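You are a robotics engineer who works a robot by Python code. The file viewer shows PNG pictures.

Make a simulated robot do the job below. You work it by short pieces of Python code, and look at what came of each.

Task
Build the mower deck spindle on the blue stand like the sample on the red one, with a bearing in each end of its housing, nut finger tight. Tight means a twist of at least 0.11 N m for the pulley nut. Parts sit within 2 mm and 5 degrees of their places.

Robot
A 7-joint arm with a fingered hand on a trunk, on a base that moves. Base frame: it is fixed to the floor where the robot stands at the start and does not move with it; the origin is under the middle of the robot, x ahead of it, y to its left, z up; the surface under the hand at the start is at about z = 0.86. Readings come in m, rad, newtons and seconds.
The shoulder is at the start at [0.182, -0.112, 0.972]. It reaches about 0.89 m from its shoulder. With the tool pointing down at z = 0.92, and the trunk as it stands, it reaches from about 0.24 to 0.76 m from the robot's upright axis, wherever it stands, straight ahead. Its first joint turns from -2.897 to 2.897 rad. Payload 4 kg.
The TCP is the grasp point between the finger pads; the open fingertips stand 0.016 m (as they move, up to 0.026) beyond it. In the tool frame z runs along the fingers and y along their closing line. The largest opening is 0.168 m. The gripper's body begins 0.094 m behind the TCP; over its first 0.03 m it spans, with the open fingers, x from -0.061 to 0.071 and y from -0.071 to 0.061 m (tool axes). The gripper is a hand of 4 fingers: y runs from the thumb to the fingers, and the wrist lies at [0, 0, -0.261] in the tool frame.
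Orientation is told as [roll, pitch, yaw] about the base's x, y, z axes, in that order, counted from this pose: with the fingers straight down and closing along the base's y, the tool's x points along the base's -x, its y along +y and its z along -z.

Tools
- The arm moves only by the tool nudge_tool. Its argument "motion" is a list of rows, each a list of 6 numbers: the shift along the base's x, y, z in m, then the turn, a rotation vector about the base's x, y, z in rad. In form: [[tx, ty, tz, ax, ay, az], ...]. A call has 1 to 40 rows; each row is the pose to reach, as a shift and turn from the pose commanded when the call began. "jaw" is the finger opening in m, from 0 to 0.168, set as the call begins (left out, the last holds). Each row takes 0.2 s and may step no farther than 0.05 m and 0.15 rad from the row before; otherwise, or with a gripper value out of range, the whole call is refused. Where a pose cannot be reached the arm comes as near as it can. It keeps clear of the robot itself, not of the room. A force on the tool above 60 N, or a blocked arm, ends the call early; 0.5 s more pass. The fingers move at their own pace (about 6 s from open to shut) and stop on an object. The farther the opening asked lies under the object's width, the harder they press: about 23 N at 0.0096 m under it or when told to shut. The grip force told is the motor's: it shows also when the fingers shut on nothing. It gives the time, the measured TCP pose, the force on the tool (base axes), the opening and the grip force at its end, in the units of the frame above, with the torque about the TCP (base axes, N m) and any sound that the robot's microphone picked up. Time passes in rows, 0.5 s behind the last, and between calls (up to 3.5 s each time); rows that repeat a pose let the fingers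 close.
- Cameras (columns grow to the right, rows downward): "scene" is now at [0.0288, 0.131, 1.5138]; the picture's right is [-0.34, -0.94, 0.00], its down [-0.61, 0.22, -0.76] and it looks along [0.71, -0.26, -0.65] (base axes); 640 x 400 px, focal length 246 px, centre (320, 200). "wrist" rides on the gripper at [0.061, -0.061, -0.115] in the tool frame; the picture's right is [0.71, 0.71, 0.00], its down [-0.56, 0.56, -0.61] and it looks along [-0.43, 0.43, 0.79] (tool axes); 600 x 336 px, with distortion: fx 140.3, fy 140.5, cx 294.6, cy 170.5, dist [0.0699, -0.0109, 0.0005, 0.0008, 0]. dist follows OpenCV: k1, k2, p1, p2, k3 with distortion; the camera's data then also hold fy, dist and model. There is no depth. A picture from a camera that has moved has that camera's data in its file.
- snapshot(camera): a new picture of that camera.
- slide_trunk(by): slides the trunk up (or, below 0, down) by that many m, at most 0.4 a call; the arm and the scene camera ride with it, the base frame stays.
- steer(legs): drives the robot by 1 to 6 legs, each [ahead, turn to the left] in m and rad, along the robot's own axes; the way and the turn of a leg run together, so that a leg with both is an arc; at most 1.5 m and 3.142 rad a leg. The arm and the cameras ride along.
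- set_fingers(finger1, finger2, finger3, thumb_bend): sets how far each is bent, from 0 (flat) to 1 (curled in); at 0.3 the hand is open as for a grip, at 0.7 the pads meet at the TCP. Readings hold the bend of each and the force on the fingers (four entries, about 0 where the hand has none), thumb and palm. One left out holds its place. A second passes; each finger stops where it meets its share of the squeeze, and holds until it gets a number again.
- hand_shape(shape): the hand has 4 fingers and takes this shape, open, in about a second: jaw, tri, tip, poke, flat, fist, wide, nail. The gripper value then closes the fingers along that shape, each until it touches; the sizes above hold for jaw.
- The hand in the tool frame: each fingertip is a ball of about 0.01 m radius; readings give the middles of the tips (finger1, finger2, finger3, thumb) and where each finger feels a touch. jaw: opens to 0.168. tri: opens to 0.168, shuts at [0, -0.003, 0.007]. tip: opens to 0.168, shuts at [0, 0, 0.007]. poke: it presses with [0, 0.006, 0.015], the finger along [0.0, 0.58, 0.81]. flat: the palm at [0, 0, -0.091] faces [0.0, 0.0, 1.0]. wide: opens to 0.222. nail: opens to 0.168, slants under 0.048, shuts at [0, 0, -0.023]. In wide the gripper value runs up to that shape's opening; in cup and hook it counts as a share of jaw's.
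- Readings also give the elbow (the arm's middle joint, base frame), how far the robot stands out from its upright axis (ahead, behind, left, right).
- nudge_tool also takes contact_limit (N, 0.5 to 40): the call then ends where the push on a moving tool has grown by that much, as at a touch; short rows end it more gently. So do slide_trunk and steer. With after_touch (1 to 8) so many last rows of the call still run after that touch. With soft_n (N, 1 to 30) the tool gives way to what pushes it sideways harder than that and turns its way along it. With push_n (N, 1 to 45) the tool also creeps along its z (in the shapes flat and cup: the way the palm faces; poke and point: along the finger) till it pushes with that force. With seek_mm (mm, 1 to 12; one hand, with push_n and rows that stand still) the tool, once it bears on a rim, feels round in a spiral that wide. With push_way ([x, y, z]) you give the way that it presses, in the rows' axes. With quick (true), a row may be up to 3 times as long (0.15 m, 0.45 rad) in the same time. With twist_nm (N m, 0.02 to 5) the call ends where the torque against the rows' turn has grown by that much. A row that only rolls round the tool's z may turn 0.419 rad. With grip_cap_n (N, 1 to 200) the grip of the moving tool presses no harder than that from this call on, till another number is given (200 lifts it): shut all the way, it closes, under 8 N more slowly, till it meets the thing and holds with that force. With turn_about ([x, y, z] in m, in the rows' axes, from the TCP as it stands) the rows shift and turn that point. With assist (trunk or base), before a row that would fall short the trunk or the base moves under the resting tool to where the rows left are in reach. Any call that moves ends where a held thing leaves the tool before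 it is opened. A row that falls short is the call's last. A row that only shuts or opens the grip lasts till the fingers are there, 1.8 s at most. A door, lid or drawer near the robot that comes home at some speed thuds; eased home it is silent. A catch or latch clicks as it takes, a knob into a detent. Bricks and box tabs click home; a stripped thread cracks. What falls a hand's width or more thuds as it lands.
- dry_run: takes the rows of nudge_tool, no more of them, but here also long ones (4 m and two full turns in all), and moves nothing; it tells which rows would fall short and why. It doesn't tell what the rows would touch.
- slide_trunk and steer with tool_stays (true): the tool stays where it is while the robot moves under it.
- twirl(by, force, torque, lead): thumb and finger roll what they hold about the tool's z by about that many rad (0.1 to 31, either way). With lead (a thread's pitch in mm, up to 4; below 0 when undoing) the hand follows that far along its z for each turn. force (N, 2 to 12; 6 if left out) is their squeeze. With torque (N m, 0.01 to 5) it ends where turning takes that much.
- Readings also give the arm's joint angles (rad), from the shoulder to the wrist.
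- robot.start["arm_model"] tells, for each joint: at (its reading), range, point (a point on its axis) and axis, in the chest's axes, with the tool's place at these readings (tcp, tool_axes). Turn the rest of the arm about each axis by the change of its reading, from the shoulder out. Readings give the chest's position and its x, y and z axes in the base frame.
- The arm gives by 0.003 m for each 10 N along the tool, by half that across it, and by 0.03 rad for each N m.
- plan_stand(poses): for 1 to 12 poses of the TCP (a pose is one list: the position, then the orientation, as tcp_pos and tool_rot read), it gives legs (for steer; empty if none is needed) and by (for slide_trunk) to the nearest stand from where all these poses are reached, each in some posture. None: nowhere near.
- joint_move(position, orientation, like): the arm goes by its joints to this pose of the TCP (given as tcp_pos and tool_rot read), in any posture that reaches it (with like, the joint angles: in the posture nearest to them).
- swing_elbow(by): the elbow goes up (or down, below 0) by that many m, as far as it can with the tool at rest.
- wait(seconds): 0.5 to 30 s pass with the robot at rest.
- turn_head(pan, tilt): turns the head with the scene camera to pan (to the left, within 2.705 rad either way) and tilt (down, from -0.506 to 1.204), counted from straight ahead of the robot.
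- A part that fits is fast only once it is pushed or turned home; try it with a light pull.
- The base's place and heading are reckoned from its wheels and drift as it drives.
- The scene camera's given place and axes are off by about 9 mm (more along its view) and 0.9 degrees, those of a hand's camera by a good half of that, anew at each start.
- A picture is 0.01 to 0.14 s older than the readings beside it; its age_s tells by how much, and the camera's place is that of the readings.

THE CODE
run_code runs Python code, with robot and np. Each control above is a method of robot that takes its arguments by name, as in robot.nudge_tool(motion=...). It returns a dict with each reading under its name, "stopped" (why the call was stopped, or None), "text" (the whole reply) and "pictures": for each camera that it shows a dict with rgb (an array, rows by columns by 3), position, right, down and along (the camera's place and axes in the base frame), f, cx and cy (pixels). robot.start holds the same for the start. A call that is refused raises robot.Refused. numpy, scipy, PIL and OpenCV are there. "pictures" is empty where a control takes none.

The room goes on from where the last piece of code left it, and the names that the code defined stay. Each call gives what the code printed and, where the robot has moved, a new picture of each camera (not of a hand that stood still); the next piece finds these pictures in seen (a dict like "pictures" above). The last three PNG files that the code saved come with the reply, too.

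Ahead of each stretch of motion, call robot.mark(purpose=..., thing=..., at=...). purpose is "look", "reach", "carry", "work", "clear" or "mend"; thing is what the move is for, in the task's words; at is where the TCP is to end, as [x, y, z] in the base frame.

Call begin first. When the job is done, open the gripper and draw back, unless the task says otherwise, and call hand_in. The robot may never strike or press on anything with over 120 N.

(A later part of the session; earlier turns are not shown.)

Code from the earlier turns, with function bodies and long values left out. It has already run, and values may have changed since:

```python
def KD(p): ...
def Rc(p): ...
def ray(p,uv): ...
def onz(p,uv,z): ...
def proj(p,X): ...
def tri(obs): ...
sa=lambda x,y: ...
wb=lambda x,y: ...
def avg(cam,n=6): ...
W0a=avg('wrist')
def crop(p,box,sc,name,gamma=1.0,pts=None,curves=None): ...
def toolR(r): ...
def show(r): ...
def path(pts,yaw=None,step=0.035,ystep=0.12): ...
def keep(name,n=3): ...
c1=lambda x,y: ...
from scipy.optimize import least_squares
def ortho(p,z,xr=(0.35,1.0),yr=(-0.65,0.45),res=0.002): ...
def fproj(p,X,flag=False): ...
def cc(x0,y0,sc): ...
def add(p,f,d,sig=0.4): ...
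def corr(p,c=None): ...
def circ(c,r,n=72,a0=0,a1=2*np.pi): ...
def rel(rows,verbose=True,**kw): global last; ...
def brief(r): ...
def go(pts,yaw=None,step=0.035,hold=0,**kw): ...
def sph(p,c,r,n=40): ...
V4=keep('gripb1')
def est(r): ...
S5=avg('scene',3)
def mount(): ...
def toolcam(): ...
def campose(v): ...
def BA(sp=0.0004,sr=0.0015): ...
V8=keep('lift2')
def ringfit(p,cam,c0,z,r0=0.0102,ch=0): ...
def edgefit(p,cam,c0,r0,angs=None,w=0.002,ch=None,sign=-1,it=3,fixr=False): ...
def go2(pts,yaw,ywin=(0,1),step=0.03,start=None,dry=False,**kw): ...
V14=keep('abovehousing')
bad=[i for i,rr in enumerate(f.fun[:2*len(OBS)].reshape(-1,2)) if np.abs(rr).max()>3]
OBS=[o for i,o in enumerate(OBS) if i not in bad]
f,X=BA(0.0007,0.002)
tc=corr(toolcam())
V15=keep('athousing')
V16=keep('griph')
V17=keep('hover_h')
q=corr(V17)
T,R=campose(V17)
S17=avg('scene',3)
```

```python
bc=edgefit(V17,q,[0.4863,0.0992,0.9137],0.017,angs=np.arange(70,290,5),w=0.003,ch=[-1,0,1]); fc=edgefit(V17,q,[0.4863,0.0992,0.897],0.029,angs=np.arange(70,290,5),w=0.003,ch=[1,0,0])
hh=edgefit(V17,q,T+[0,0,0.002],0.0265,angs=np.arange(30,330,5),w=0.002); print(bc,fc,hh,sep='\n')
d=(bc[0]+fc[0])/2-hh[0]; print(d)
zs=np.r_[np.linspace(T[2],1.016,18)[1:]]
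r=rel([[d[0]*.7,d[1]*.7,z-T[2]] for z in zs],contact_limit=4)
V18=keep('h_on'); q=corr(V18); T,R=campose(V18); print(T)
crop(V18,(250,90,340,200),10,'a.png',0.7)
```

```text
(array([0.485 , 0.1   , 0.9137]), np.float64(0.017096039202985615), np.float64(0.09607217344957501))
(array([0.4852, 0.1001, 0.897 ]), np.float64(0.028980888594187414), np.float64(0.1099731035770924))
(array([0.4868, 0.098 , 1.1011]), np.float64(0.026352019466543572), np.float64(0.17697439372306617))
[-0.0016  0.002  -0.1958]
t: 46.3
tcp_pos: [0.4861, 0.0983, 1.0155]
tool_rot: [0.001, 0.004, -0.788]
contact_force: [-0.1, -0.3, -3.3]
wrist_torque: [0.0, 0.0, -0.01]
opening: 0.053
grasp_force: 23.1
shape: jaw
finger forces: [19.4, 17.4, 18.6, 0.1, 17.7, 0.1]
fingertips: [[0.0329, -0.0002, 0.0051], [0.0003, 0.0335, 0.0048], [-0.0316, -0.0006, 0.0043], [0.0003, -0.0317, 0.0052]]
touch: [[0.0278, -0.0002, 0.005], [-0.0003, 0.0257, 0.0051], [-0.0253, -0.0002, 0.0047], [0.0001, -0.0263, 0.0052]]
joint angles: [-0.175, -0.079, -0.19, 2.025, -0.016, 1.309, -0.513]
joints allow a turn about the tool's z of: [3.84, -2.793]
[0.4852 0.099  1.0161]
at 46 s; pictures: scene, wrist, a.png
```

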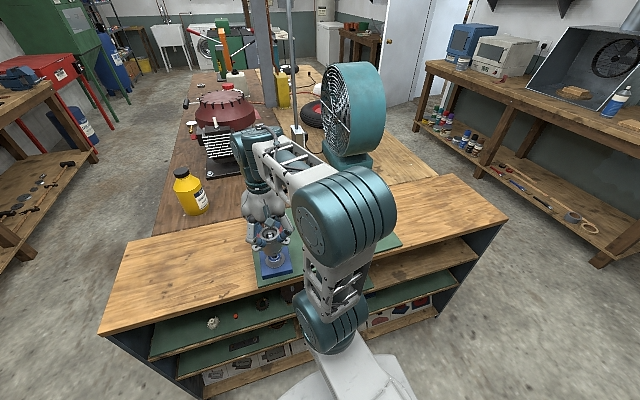

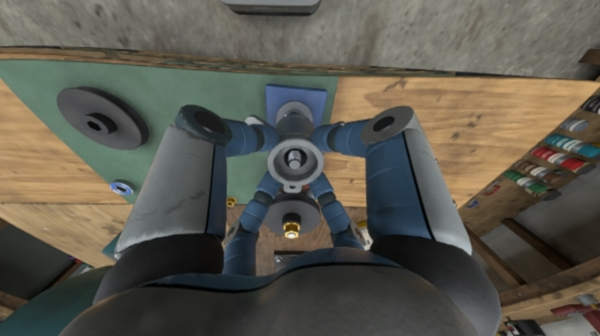

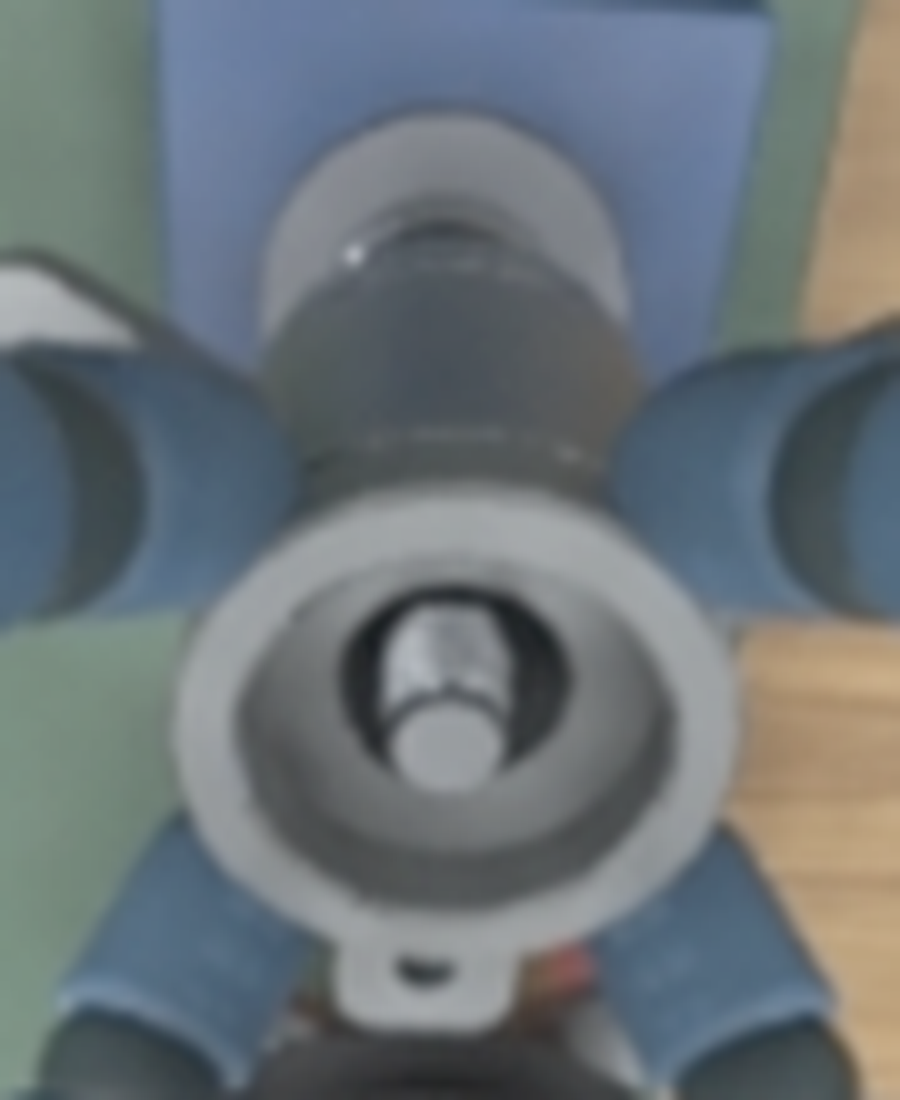

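```python
fc=edgefit(V18,q,[0.4863,0.0992,0.897],0.029,angs=np.arange(90,270,5),w=0.003,ch=[1,0,0],fixr=True)
hh=edgefit(V18,q,T+[0,0,0.002],0.0265,angs=np.arange(30,330,5),w=0.002)
ss=onz(q,cc(250,90,10)(447,748),1.0177); print(fc,hh,ss,sep='\n')
d=(fc[0]+ss)/2-hh[0]; print(d)
zs=[1.011,1.006,1.001,0.996,0.991,0.987,0.9845,0.9825,0.981,0.9795,0.978,0.976,0.974,0.972,0.9705,0.969,0.968,0.967,0.966,0.965,0.964]
r=rel([[d[0],d[1],z-T[2]] for z in zs],contact_limit=7)
V19=keep('h_down'); q=corr(V19); T,R=campose(V19); print(T)
crop(V19,(250,100,340,215),10,'a.png',0.7)
```

```text
(array([0.485 , 0.0978, 0.897 ]), np.float64(0.029), np.float64(0.10336125073529684))
(array([0.4854, 0.099 , 1.0181]), np.float64(0.026347986216412052), np.float64(0.13161311053997737))
[0.4846 0.0983 1.0177]
[-0.0006 -0.001  -0.0607]
t: 50.8
tcp_pos: [0.4845, 0.0981, 0.9702]
tool_rot: [0.001, 0.004, -0.788]
contact_force: [-0.1, -0.7, -1.9]
wrist_torque: [0.0, 0.0, 0.0]
opening: 0.053
grasp_force: 23.0
shape: jaw
finger forces: [19.9, 17.3, 19.1, 0.0, 17.6, 0.0]
fingertips: [[0.0329, -0.0002, 0.0051], [0.0003, 0.0335, 0.0048], [-0.0316, -0.0006, 0.0043], [0.0003, -0.0317, 0.0052]]
touch: [[0.027, -0.0006, 0.0045], [0.0001, 0.0257, 0.0056], [-0.0255, -0.0002, 0.0051], [0.0, -0.0258, 0.0048]]
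joint angles: [-0.171, -0.086, -0.157, 2.157, -0.009, 1.141, -0.517]
joints allow a turn about the tool's z of: [3.84, -2.793]
stopped in row 20: the force on the tool changed by as much as was asked; the commanded pose now lies on the row's line, as far along as the tool got
[0.4834 0.0997 0.9689]
at 51 s; pictures: scene, wrist, a.png
```

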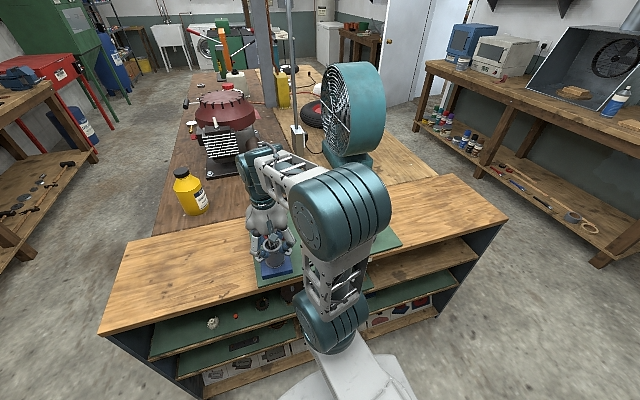

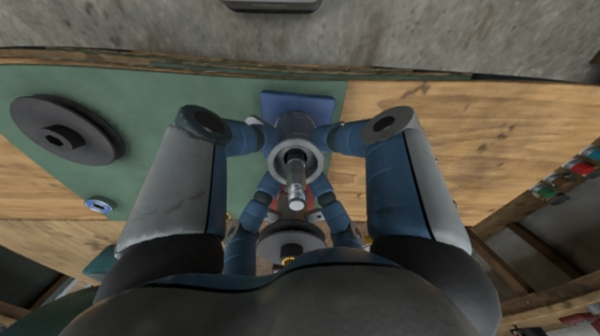

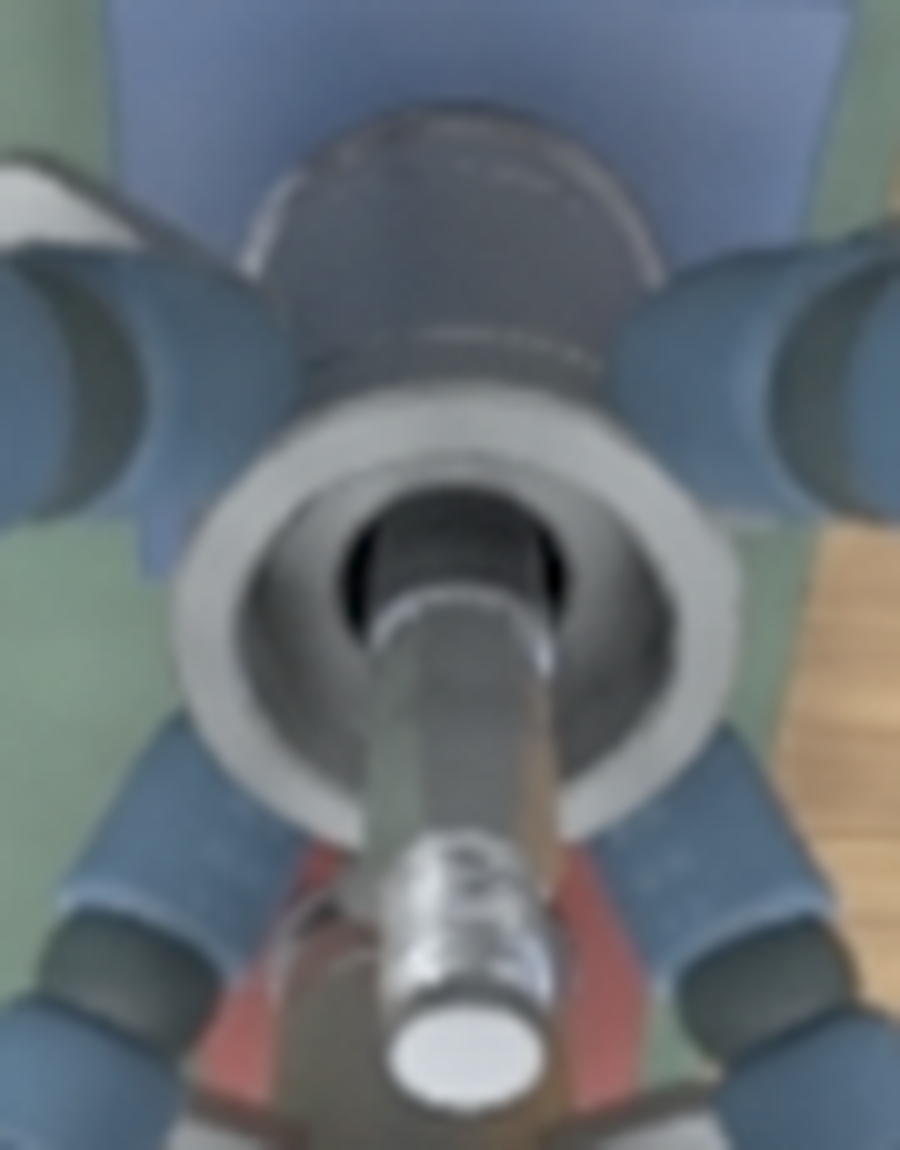

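```python
L=[]
for v,uv in [(V14,(20,207)),(V14,(70,207)),(V15,(30,235)),(V15,(90,237)),(W0a,(10,215)),(W0a,(60,190)),(V17,(50,262)),(V17,(100,245)),(S5,(350,62)),(S5,(360,152))]:
    o,dd=ray(corr(v),uv); n=np.array([dd[0],dd[2]]); n/=np.linalg.norm(n); L.append((np.array([o[0],o[2]]),n))
sg=[1]*8+[-1,1]
o=least_squares(lambda x:[s_*(n[0]*(x[1]-p[1])-n[1]*(x[0]-p[0]))-x[2] for (p,n),s_ in zip(L,sg)],[0.95,1.15,0.19],loss='soft_l1',f_scale=0.005); print(o.x,o.fun)
crop(V19,(0,80,140,220),8,'a.png',0.6)
```

```text
[0.9236 1.1358 0.1726] [ 0.0035  0.0145  0.0201  0.0275 -0.0948 -0.033  -0.0477 -0.0091 -0.      0.0021]
at 51 s; pictures: a.png
```

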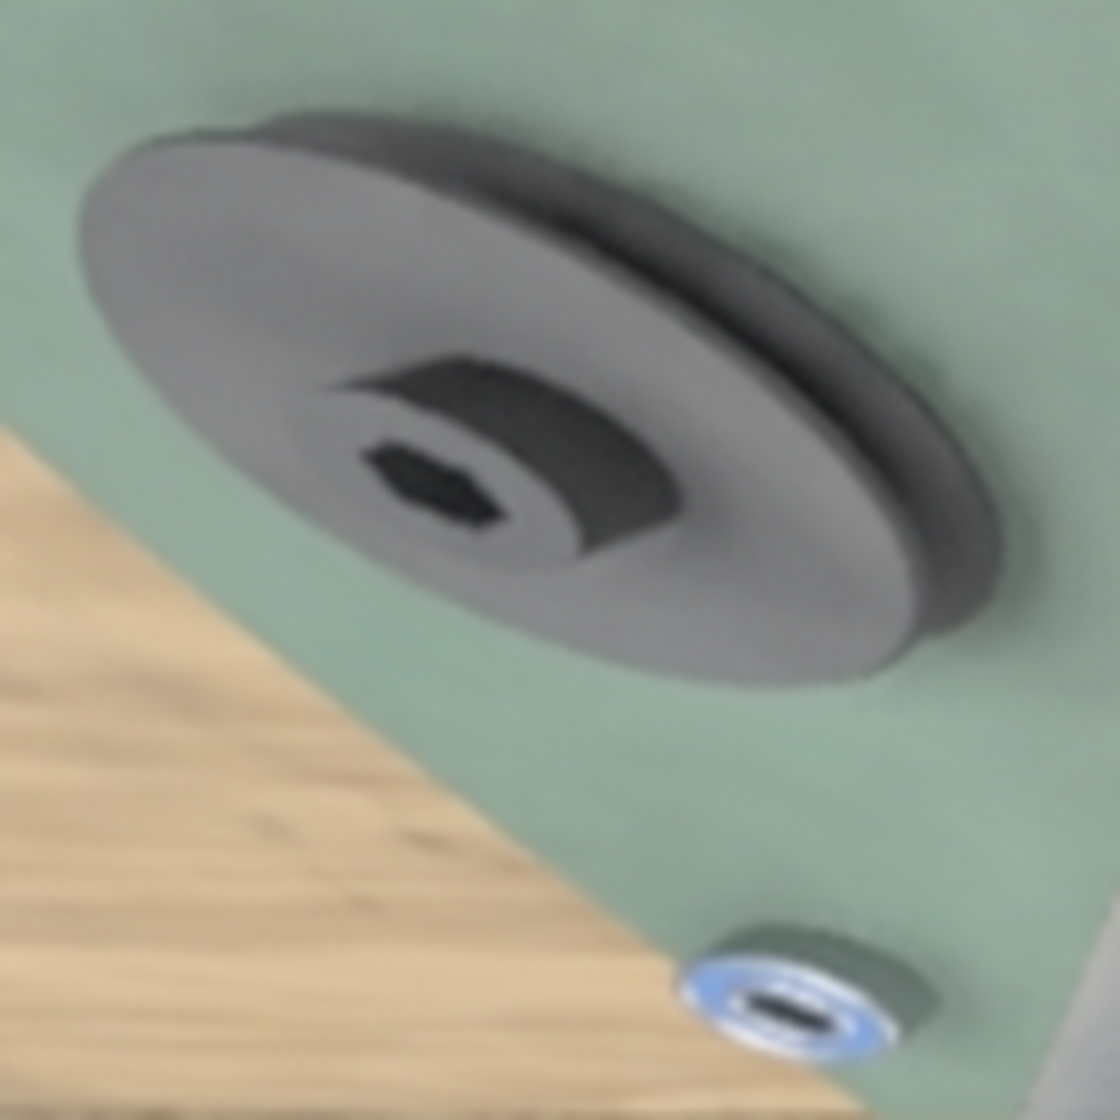

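```python
robot.mark(purpose='clear',thing='housing',at=[0.485,0.099,1.045])
r=rel([[0,0,0]],jaw=0.064,verbose=False); print(r['opening'],r['contact_force'],r['finger forces'])
V20=keep('h_rel')
b=X['b2']
robot.mark(purpose='reach',thing='upper bearing',at=[b[0],b[1],0.888])
r=go2([[0.4845,0.099,1.01],[0.486,0.095,1.043],[0.52,0.0,1.055],[0.60,-0.20,0.98],[b[0]-0.002,b[1]+0.003,0.93],[b[0],b[1],0.908]],np.radians(-45),step=0.036,start=(campose(V20)[0]+V20['tcp'])/2)
V21=keep('aboveb2'); q=corr(V21); T,R=campose(V21); print(T,ringfit(V21,q,b,0.885))
crop(V21,(220,95,380,225),8,'a.png',0.8,curves=[fproj(q,circ(b,rr)) for rr in (0.02,0.0085)])
crop(V20,(240,100,350,215),9,'b.png',0.7)
```

```text
0.0637 [-0.4, 0.5, 2.4] [0.7, 0.0, 0.0, 0.1, 1.2, 0.0]
t: 56.9
tcp_pos: [0.6474, -0.2884, 0.9069]
tool_rot: [0.001, 0.006, -0.788]
contact_force: [0.2, 0.3, 0.8]
wrist_torque: [-0.04, 0.01, -0.02]
opening: 0.0645
grasp_force: 0.0
shape: jaw
finger forces: [0.0, 0.0, 0.0, 0.0, 0.0, 0.1]
fingertips: [[0.0407, -0.0004, 0.0056], [-0.0008, 0.0422, 0.0065], [-0.0409, -0.0004, 0.0065], [0.0003, -0.041, 0.0067]]
joint angles: [0.428, 0.04, 0.75, 1.124, -0.01, 1.272, -1.239]
joints allow a turn about the tool's z of: [4.363, -1.92]
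[ 0.646  -0.2861  0.9068] (array([ 644.5595, -284.4943,    9.833 ]), np.float64(-105.28759765625))
at 57 s; pictures: scene, wrist, a.png, b.png
```

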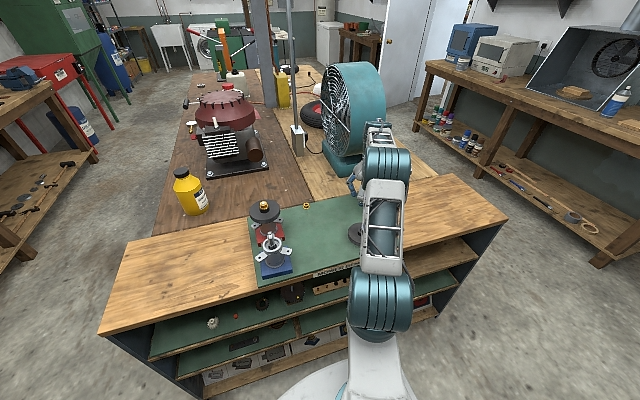

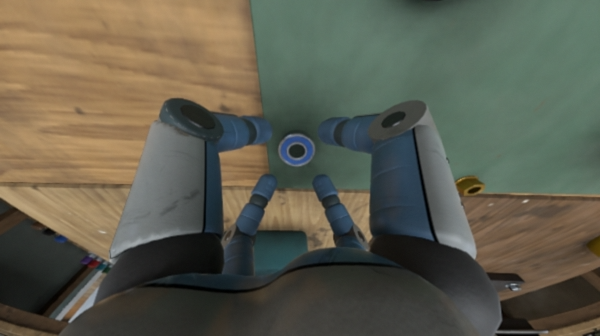

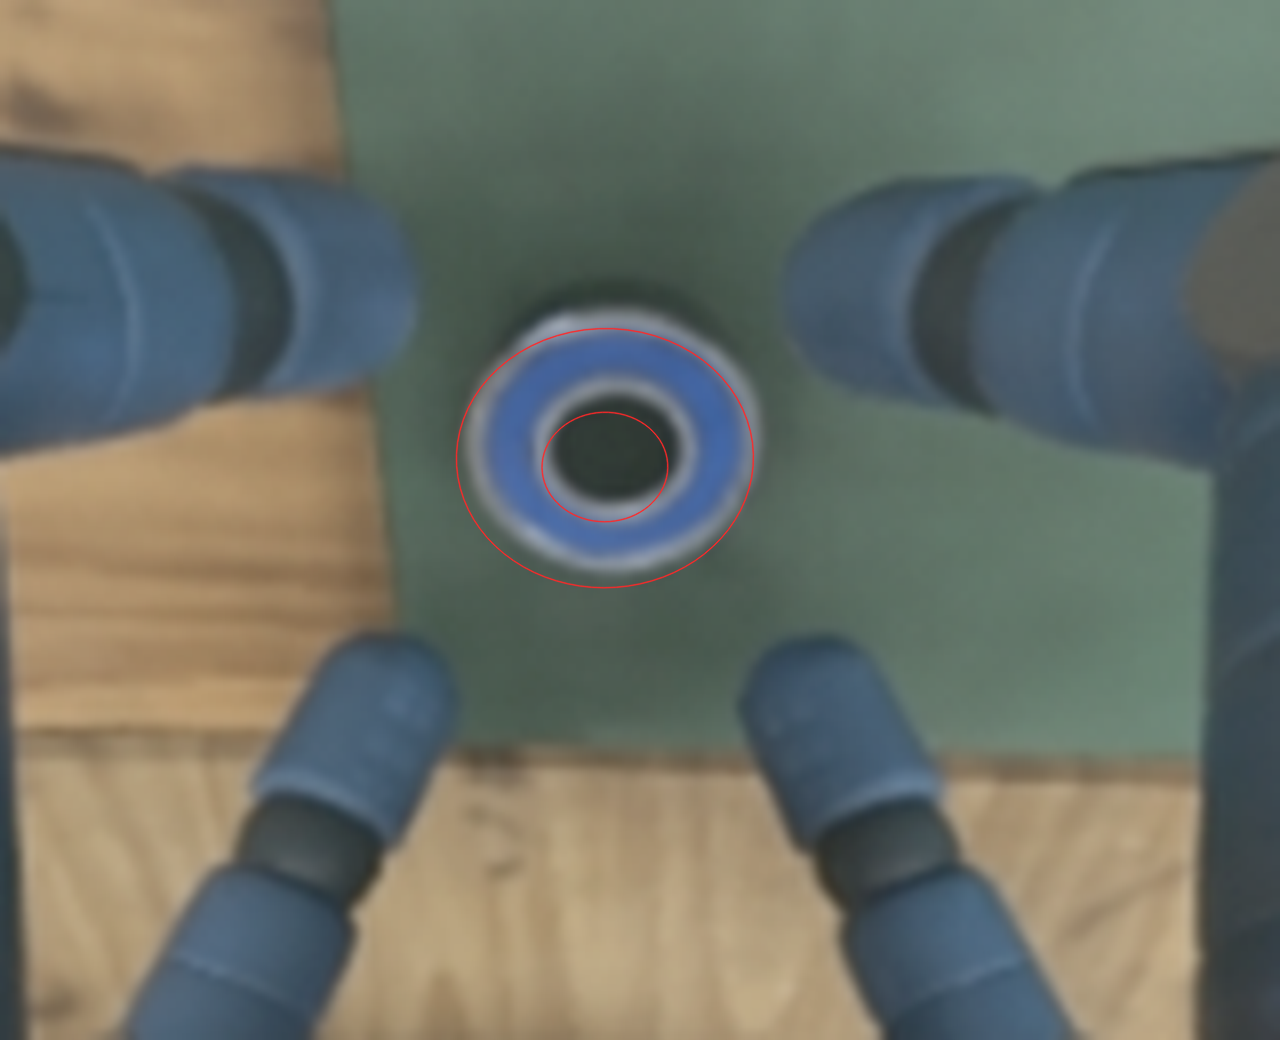

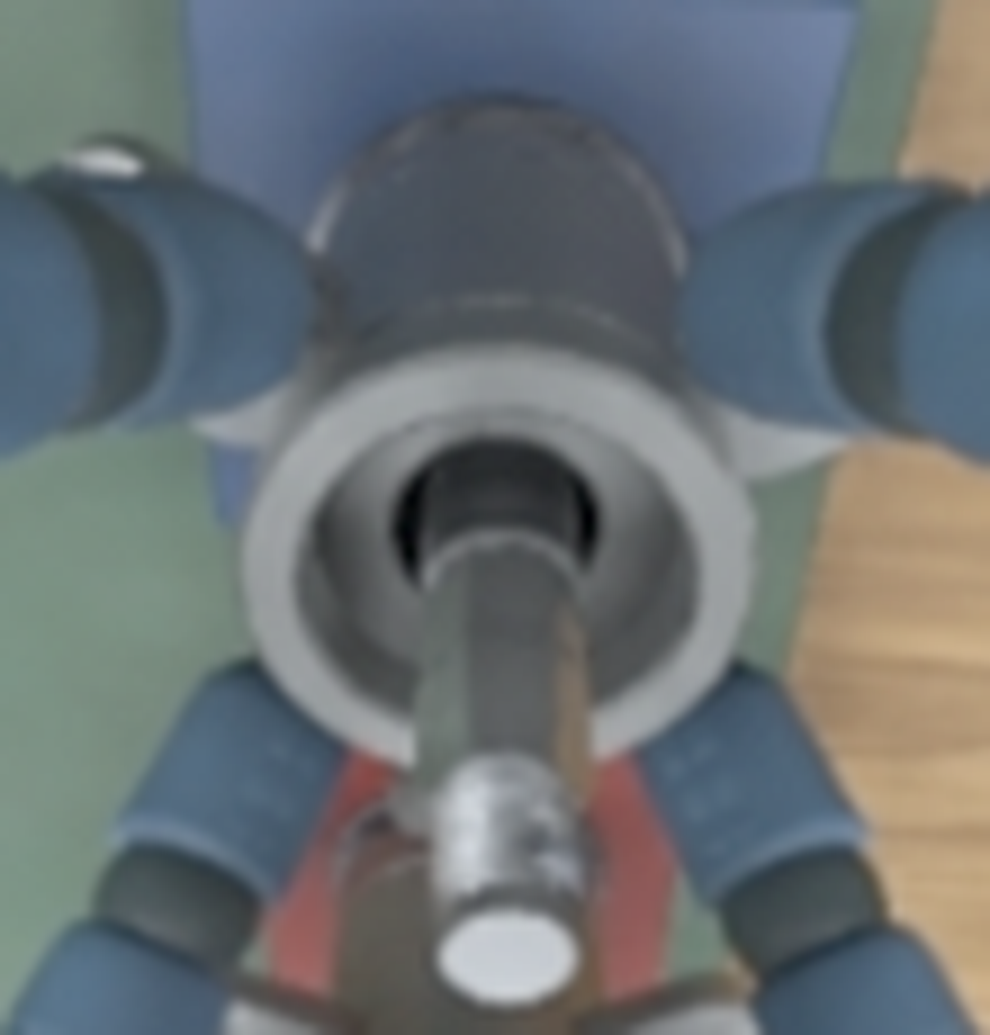

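```python
d=np.array([0.64456,-0.2845,0.8895])-T
r=rel([[d[0],d[1],d[2]*.3],[d[0],d[1],d[2]*.65],[d[0],d[1],d[2]*.9],[d[0],d[1],d[2]-0.001],[d[0],d[1],d[2]-0.003]],jaw=0.052)
V22=keep('atb2'); q=corr(V22); T,R=campose(V22); print(T,ringfit(V22,q,T,0.885))
```

```text
t: 58.3
tcp_pos: [0.6475, -0.2849, 0.8902]
tool_rot: [0.001, 0.004, -0.788]
contact_force: [-0.8, 0.3, 5.2]
wrist_torque: [0.04, 0.0, 0.0]
opening: 0.0521
grasp_force: 0.1
shape: jaw
finger forces: [1.4, 1.7, 0.7, 0.0, 0.7, 0.1]
fingertips: [[0.0353, 0.0009, 0.0053], [0.0002, 0.0342, 0.0058], [-0.0344, 0.0008, 0.0062], [-0.0003, -0.0344, 0.0062]]
touch: [[0.0361, -0.0008, 0.0171], [-0.0015, 0.0361, 0.017], [-0.0366, -0.0006, 0.0171], [-0.0014, -0.0372, 0.0171]]
joint angles: [0.424, 0.04, 0.757, 1.176, -0.007, 1.21, -1.239]
joints allow a turn about the tool's z of: [4.363, -1.92]
[ 0.6454 -0.2829  0.8895] (array([ 645.0085, -283.8236,    9.8958]), np.float64(-95.55977630615234))
at 58 s; pictures: scene, wrist
```

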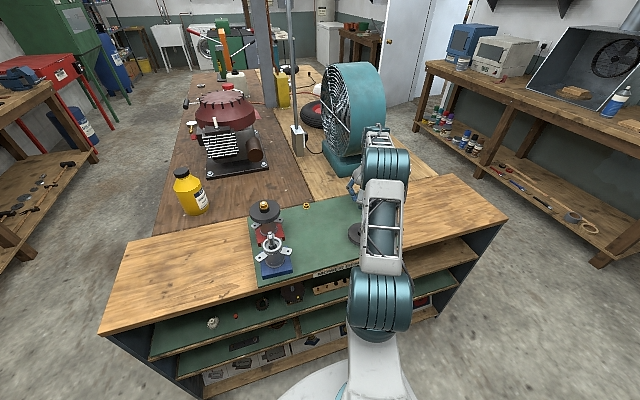

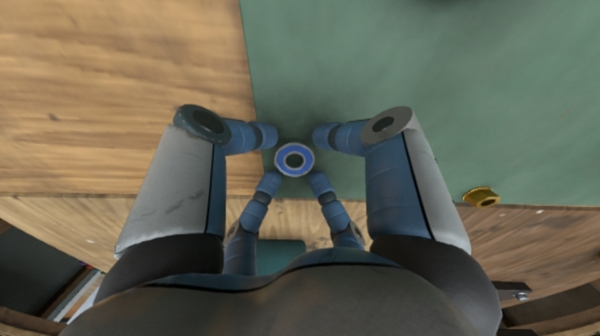

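```python
r=rel([[0,0,-0.001],[0,0,-0.002],[0,0,-0.003],[0,0,-0.0035],[0,0,-0.0035]],jaw=0.031)
V23=keep('gripb2'); a=ringfit(V23,tc,[0,0],0.003)[0]; print(a,campose(V23)[0])
if r['grasp_force']>20:
    robot.mark(purpose='carry',thing='upper bearing',at=[0.485,0.099,0.985])
    r=rel([[0,0,0.004],[0,0,0.009],[0,0,0.015],[0,0,0.021]])
    V24=keep('liftb2'); print(ringfit(V24,tc,[0,0],0.003)[0])
    crop(V24,(250,120,340,200),11,'a.png',0.7)
```

```text
t: 59.7
tcp_pos: [0.6489, -0.2846, 0.8876]
tool_rot: [0.003, 0.002, -0.787]
contact_force: [0.1, 0.4, 9.0]
wrist_torque: [0.05, 0.02, -0.01]
opening: 0.0388
grasp_force: 18.9
shape: jaw
finger forces: [19.9, 16.0, 20.6, 0.0, 17.1, 0.0]
fingertips: [[0.0262, 0.0001, 0.0052], [-0.0001, 0.0261, 0.0061], [-0.0261, 0.0, 0.0059], [-0.0006, -0.0257, 0.0052]]
touch: [[0.0208, -0.0008, 0.0084], [0.0014, 0.0204, 0.006], [-0.0213, 0.0001, 0.0084], [-0.001, -0.0198, 0.0049]]
joint angles: [0.424, 0.04, 0.763, 1.171, -0.01, 1.208, -1.237]
joints allow a turn about the tool's z of: [4.363, -1.92]
[ 0.3211 -1.0571  9.7611] [ 0.6467 -0.2829  0.8886]
at 60 s; pictures: scene, wrist
```

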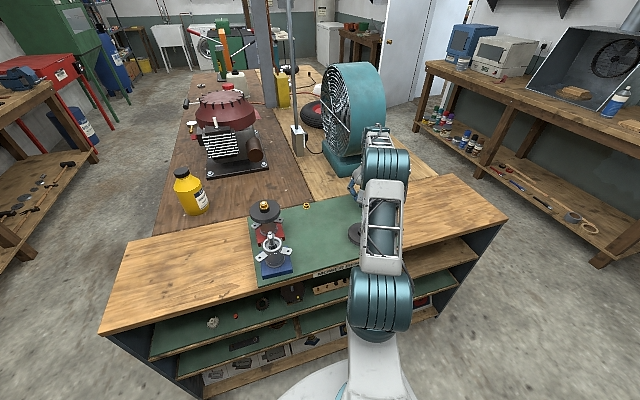

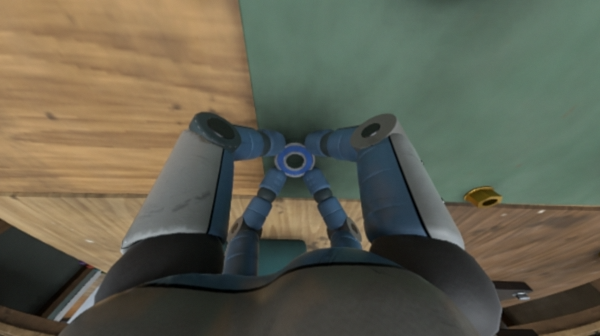

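```python
robot.mark(purpose='carry',thing='upper bearing',at=[0.485,0.099,0.985])
r=rel([[0,0,0.004],[0,0,0.009],[0,0,0.015],[0,0,0.021]])
V24=keep('liftb2'); print(ringfit(V24,tc,[0,0],0.003)[0],ringfit(V8,tc,[0,0],0.003)[0],ringfit(V4,tc,[0,0],0.003)[0])
crop(V24,(250,120,340,200),11,'a.png',0.7)
```

```text
t: 61.0
tcp_pos: [0.6456, -0.2859, 0.9038]
tool_rot: [0.002, 0.004, -0.788]
contact_force: [-0.2, -0.3, -0.3]
wrist_torque: [0.0, -0.01, 0.01]
opening: 0.0386
grasp_force: 17.8
shape: jaw
finger forces: [15.8, 14.3, 16.1, 0.0, 15.9, 0.1]
fingertips: [[0.0262, 0.0001, 0.0052], [-0.0001, 0.0261, 0.0061], [-0.0261, 0.0, 0.0059], [-0.0006, -0.0257, 0.0052]]
touch: [[0.0194, -0.0015, 0.0059], [0.0018, 0.0198, 0.0059], [-0.0201, 0.0012, 0.0057], [-0.0012, -0.0193, 0.0051]]
joint angles: [0.426, 0.04, 0.742, 1.147, -0.009, 1.255, -1.239]
joints allow a turn about the tool's z of: [4.363, -1.92]
[ 0.4336 -1.1642  9.7533] [-0.2648 -1.0508  9.9405] [ 1.0121 -0.8204  9.8007]
at 61 s; pictures: scene, wrist, a.png
```

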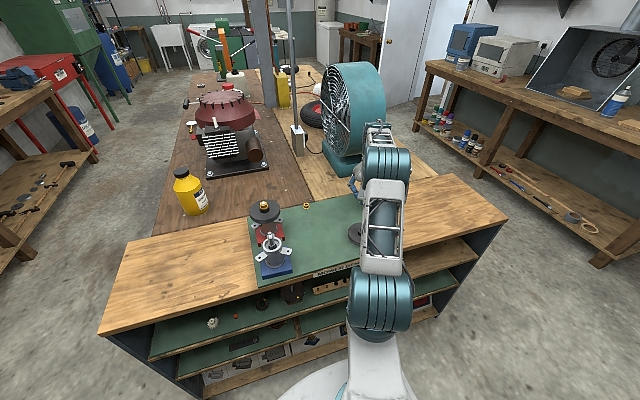

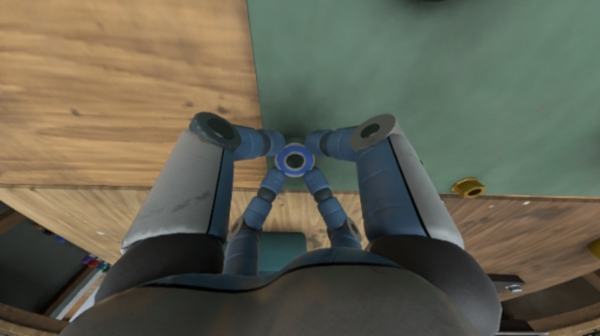

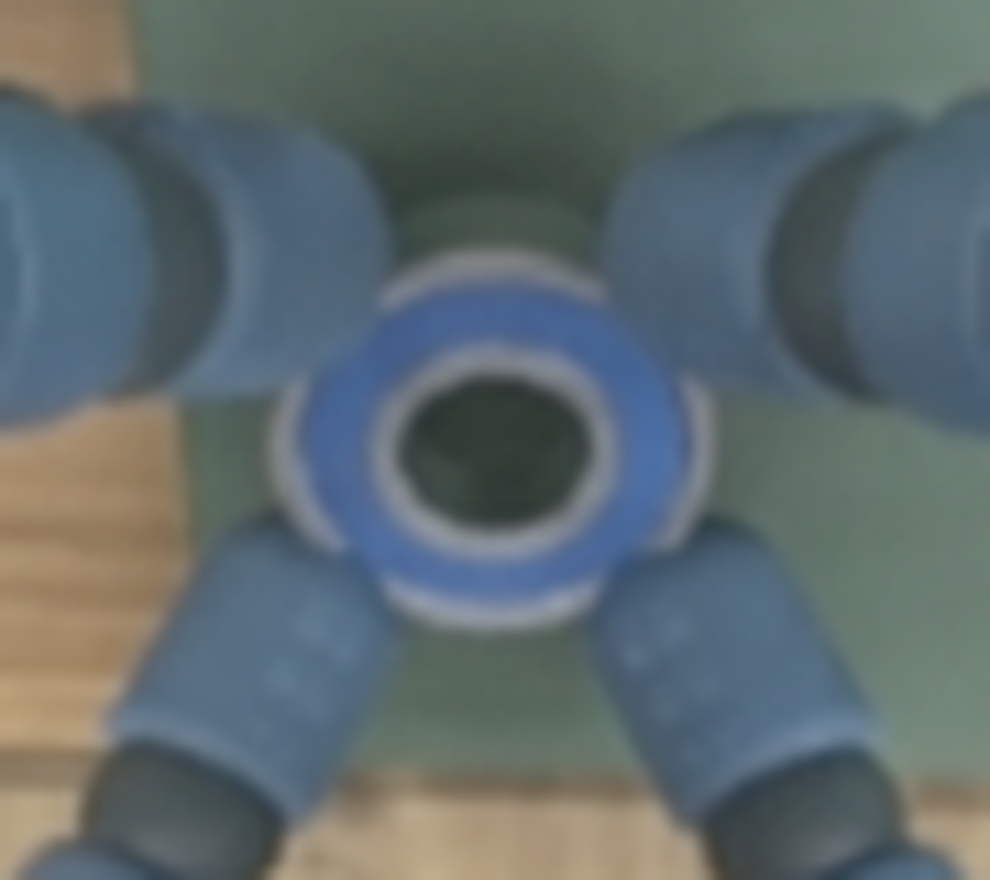

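```python
r=go2([[0.635,-0.265,0.945],[0.56,-0.08,1.03],[0.495,0.075,1.055],[0.485,0.099,1.047]],np.radians(-45),step=0.03,start=(campose(V24)[0]+V24['tcp'])/2)
V25=keep('hover_b2'); q=corr(V25); T,R=campose(V25); print(T,ringfit(V25,tc,[0,0],0.003)[0])
hh=edgefit(V25,q,[0.485,0.099,0.9715],0.0265,angs=np.arange(110,250,4),w=0.003,fixr=True); bb=ringfit(V25,q,T,T[2]-0.004)[0]; print(hh,bb)
crop(V25,(240,85,350,200),10,'a.png',0.8,curves=[fproj(q,circ(hh[0],0.0265))])
```

```text
t: 65.8
tcp_pos: [0.4854, 0.099, 1.0456]
tool_rot: [0.0, 0.002, -0.784]
contact_force: [0.4, 0.9, 0.7]
wrist_torque: [0.01, 0.02, 0.01]
opening: 0.0383
grasp_force: 17.7
shape: jaw
finger forces: [16.5, 13.1, 16.5, 0.0, 15.4, 0.0]
fingertips: [[0.0262, 0.0001, 0.0052], [-0.0001, 0.0261, 0.0061], [-0.0261, 0.0, 0.0059], [-0.0006, -0.0257, 0.0052]]
touch: [[0.0183, -0.001, 0.0062], [0.0016, 0.0204, 0.0053], [-0.0196, 0.0012, 0.0057], [-0.0011, -0.0188, 0.0054]]
joint angles: [-0.148, -0.124, -0.199, 1.925, -0.014, 1.415, -0.503]
joints allow a turn about the tool's z of: [3.84, -2.793]
[0.4845 0.1002 1.0472] [ 0.0872 -1.1206  9.6976]
(array([0.4835, 0.0994, 0.9715]), np.float64(0.0265), np.float64(0.2228591594126937)) [484.2768  99.5291   9.7801]
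at 66 s; pictures: scene, wrist, a.png
```

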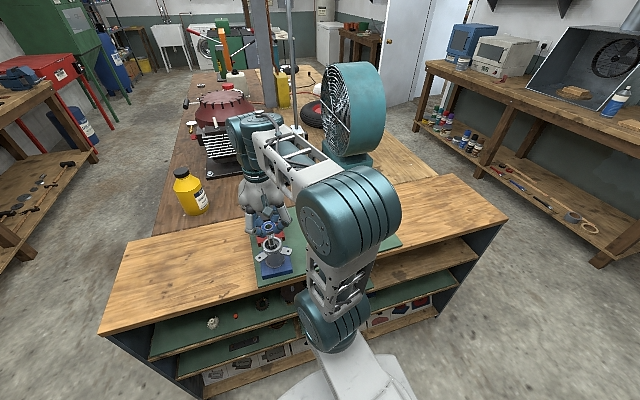

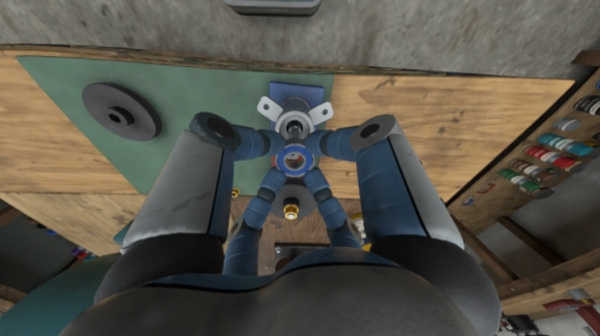

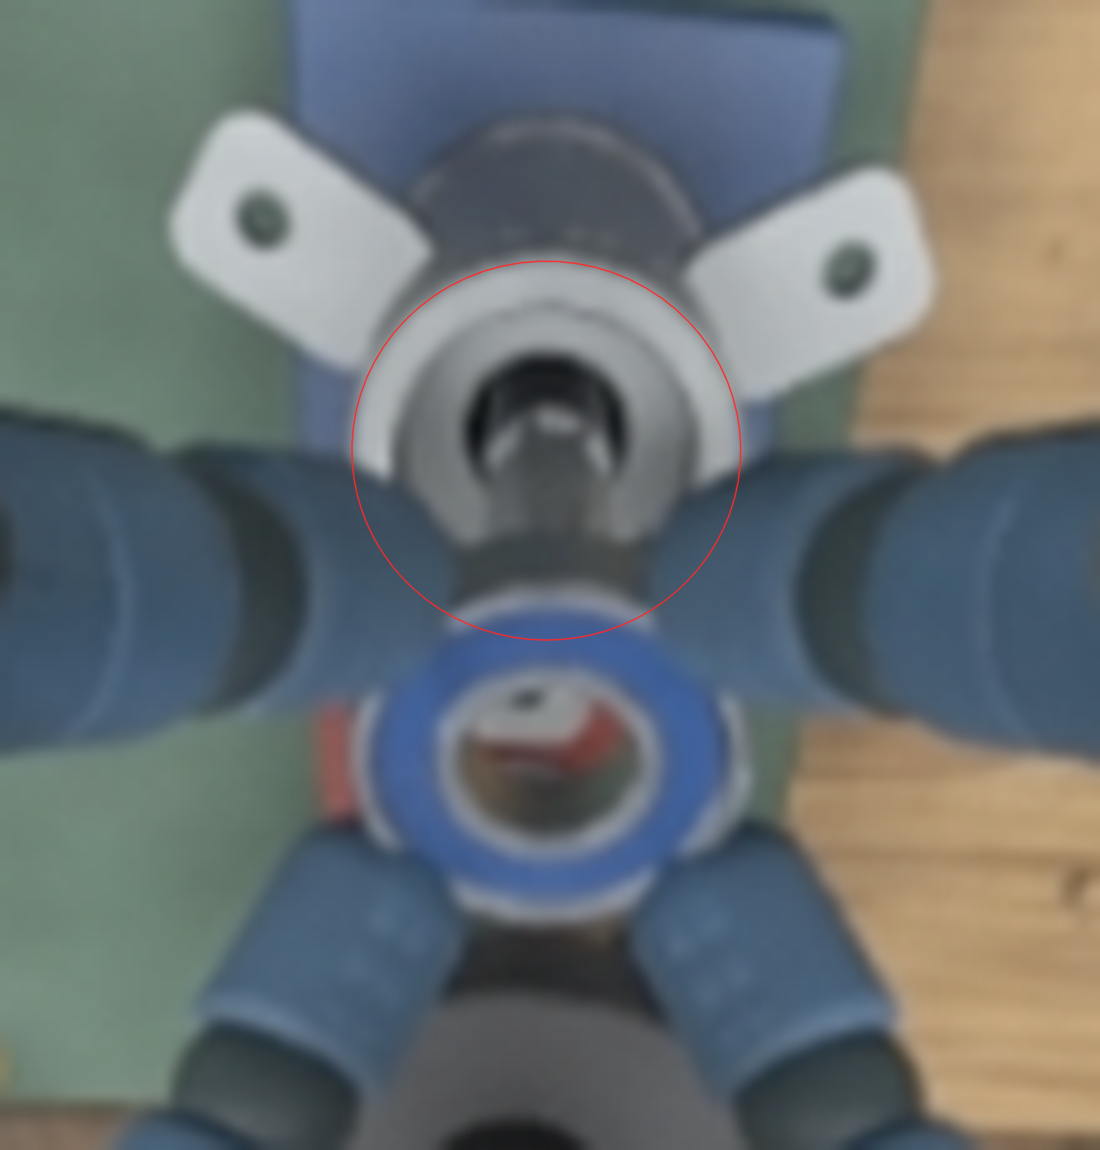

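```python
zs=[1.042,1.037,1.033,1.029,1.024,1.020,1.017,1.014,1.010,1.005,1.000,0.996,0.993,0.991,0.9895,0.9885,0.9875,0.9865,0.9855,0.9845,0.9835,0.9825]
r=rel([[-0.0004,-0.0001,z-T[2]] for z in zs],contact_limit=4)
V26=keep('b2down'); q=corr(V26); T,R=campose(V26); print(T,ringfit(V26,tc,[0,0],0.003)[0],ringfit(V26,q,T,T[2]-0.004)[0])
crop(V26,(250,110,340,210),11,'a.png',0.7)
```

```text
t: 70.3
tcp_pos: [0.4855, 0.0991, 0.987]
tool_rot: [-0.002, 0.003, -0.782]
contact_force: [-0.8, 1.1, -0.2]
wrist_torque: [0.0, 0.01, 0.01]
opening: 0.0372
grasp_force: 16.5
shape: jaw
finger forces: [15.0, 11.1, 15.7, 0.1, 14.7, 0.0]
fingertips: [[0.0262, 0.0001, 0.0052], [-0.0007, 0.0271, 0.0059], [-0.0261, 0.0, 0.0059], [-0.0001, -0.0258, 0.0052]]
touch: [[0.0201, -0.0005, 0.0059], [0.0007, 0.0191, 0.0066], [-0.0207, 0.0016, 0.0055], [-0.0009, -0.019, 0.0061]]
joint angles: [-0.143, -0.133, -0.171, 2.105, -0.007, 1.208, -0.508]
joints allow a turn about the tool's z of: [3.84, -2.793]
stopped in row 20: the force on the tool changed by as much as was asked; the commanded pose now lies on the row's line, as far along as the tool got
[0.484  0.0995 0.9882] [-0.0176 -0.5865 10.1857] [484.2837  99.1161  10.2727]
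at 70 s; pictures: scene, wrist, a.png
```

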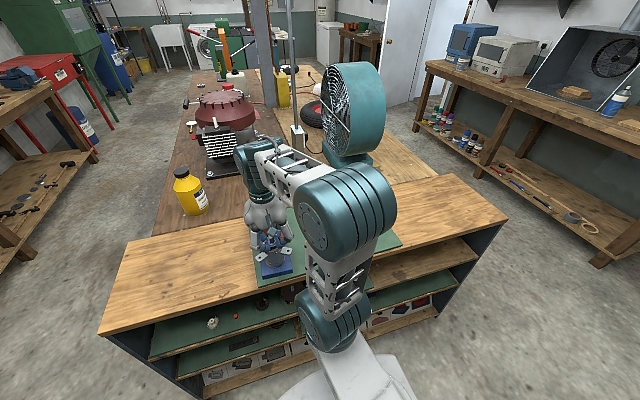

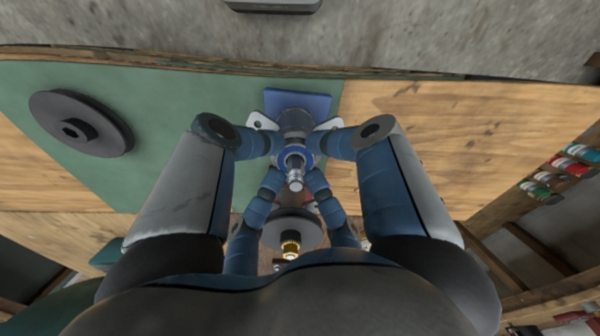

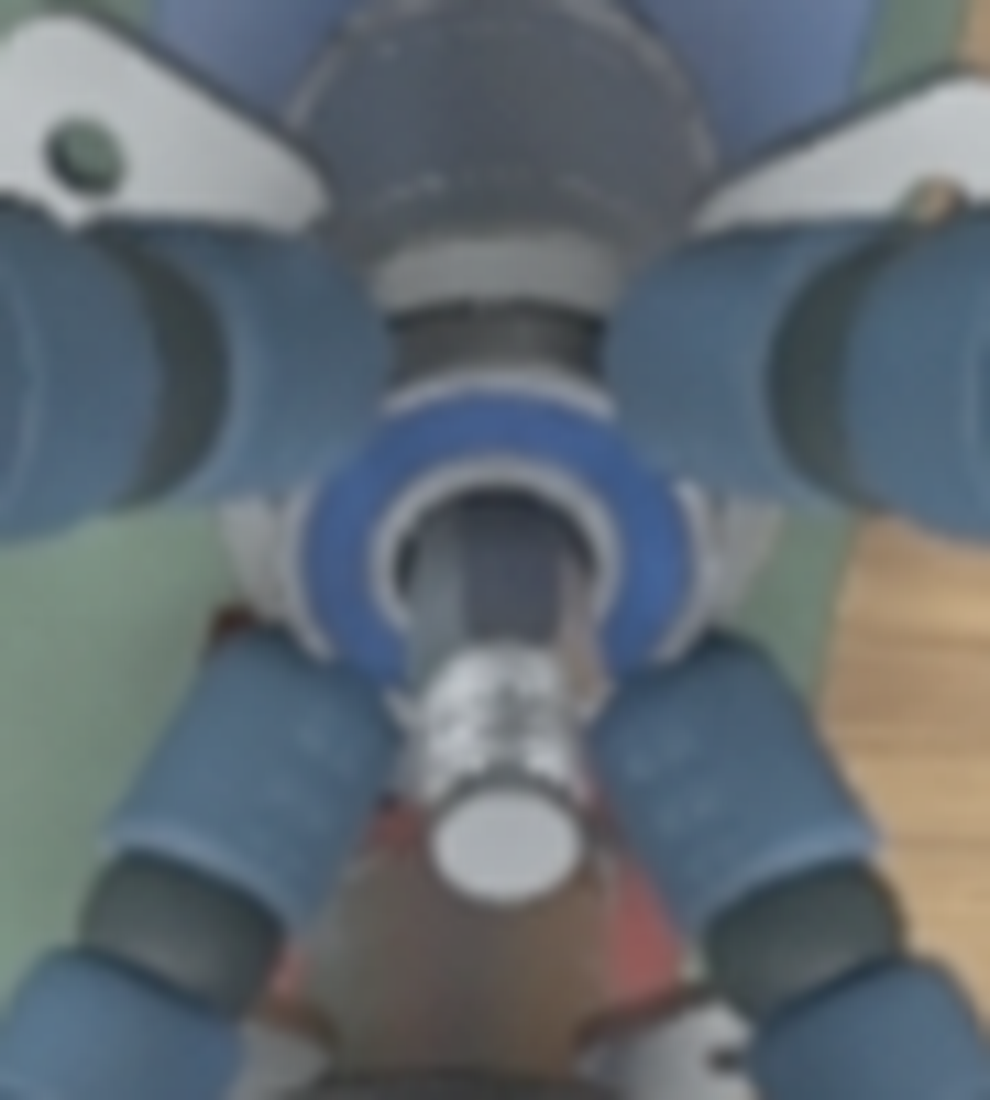

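```python
robot.mark(purpose='clear',thing='upper bearing',at=[0.485,0.099,0.989])
r=rel([[0,0,0.0005]],jaw=0.048)
V27=keep('b2rel'); q=corr(V27); T,R=campose(V27); print(T)
for z in (0.969,0.971,0.973,0.976,0.983): print(z,edgefit(V27,q,[0.4842,0.0993,z],0.017,angs=np.arange(50,310,5),w=0.003,ch=[-1,0,1]))
crop(V27,(250,110,340,210),11,'a.png',0.7)
```

```text
t: 71.7
tcp_pos: [0.4857, 0.0992, 0.9875]
tool_rot: [-0.002, 0.001, -0.782]
contact_force: [0.7, 0.5, 0.1]
wrist_torque: [0.03, -0.01, 0.01]
opening: 0.0478
grasp_force: 0.1
shape: jaw
finger forces: [0.1, 0.1, 0.1, 0.0, 0.0, 0.0]
fingertips: [[0.0334, -0.0003, 0.0052], [0.0005, 0.0336, 0.0058], [-0.033, 0.0, 0.0075], [-0.0002, -0.0324, 0.0068]]
joint angles: [-0.143, -0.133, -0.171, 2.105, -0.007, 1.208, -0.508]
joints allow a turn about the tool's z of: [3.84, -2.793]
[0.4841 0.0996 0.9886]
0.969 (array([0.4865, 0.0996, 0.969 ]), np.float64(0.017445454782185565), np.float64(0.09812390049529843))
0.971 (array([0.4853, 0.0996, 0.971 ]), np.float64(0.017170736341573536), np.float64(0.10030295800019656))
0.973 (array([0.484 , 0.0996, 0.973 ]), np.float64(0.0169021193319217), np.float64(0.09917663090553905))
0.976 (array([0.4822, 0.0995, 0.976 ]), np.float64(0.016502304480742757), np.float64(0.08846898025877126))
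0.983 (array([0.4779, 0.0995, 0.983 ]), np.float64(0.015545152969012406), np.float64(0.05990241230710916))
at 72 s; pictures: scene, wrist, a.png
```

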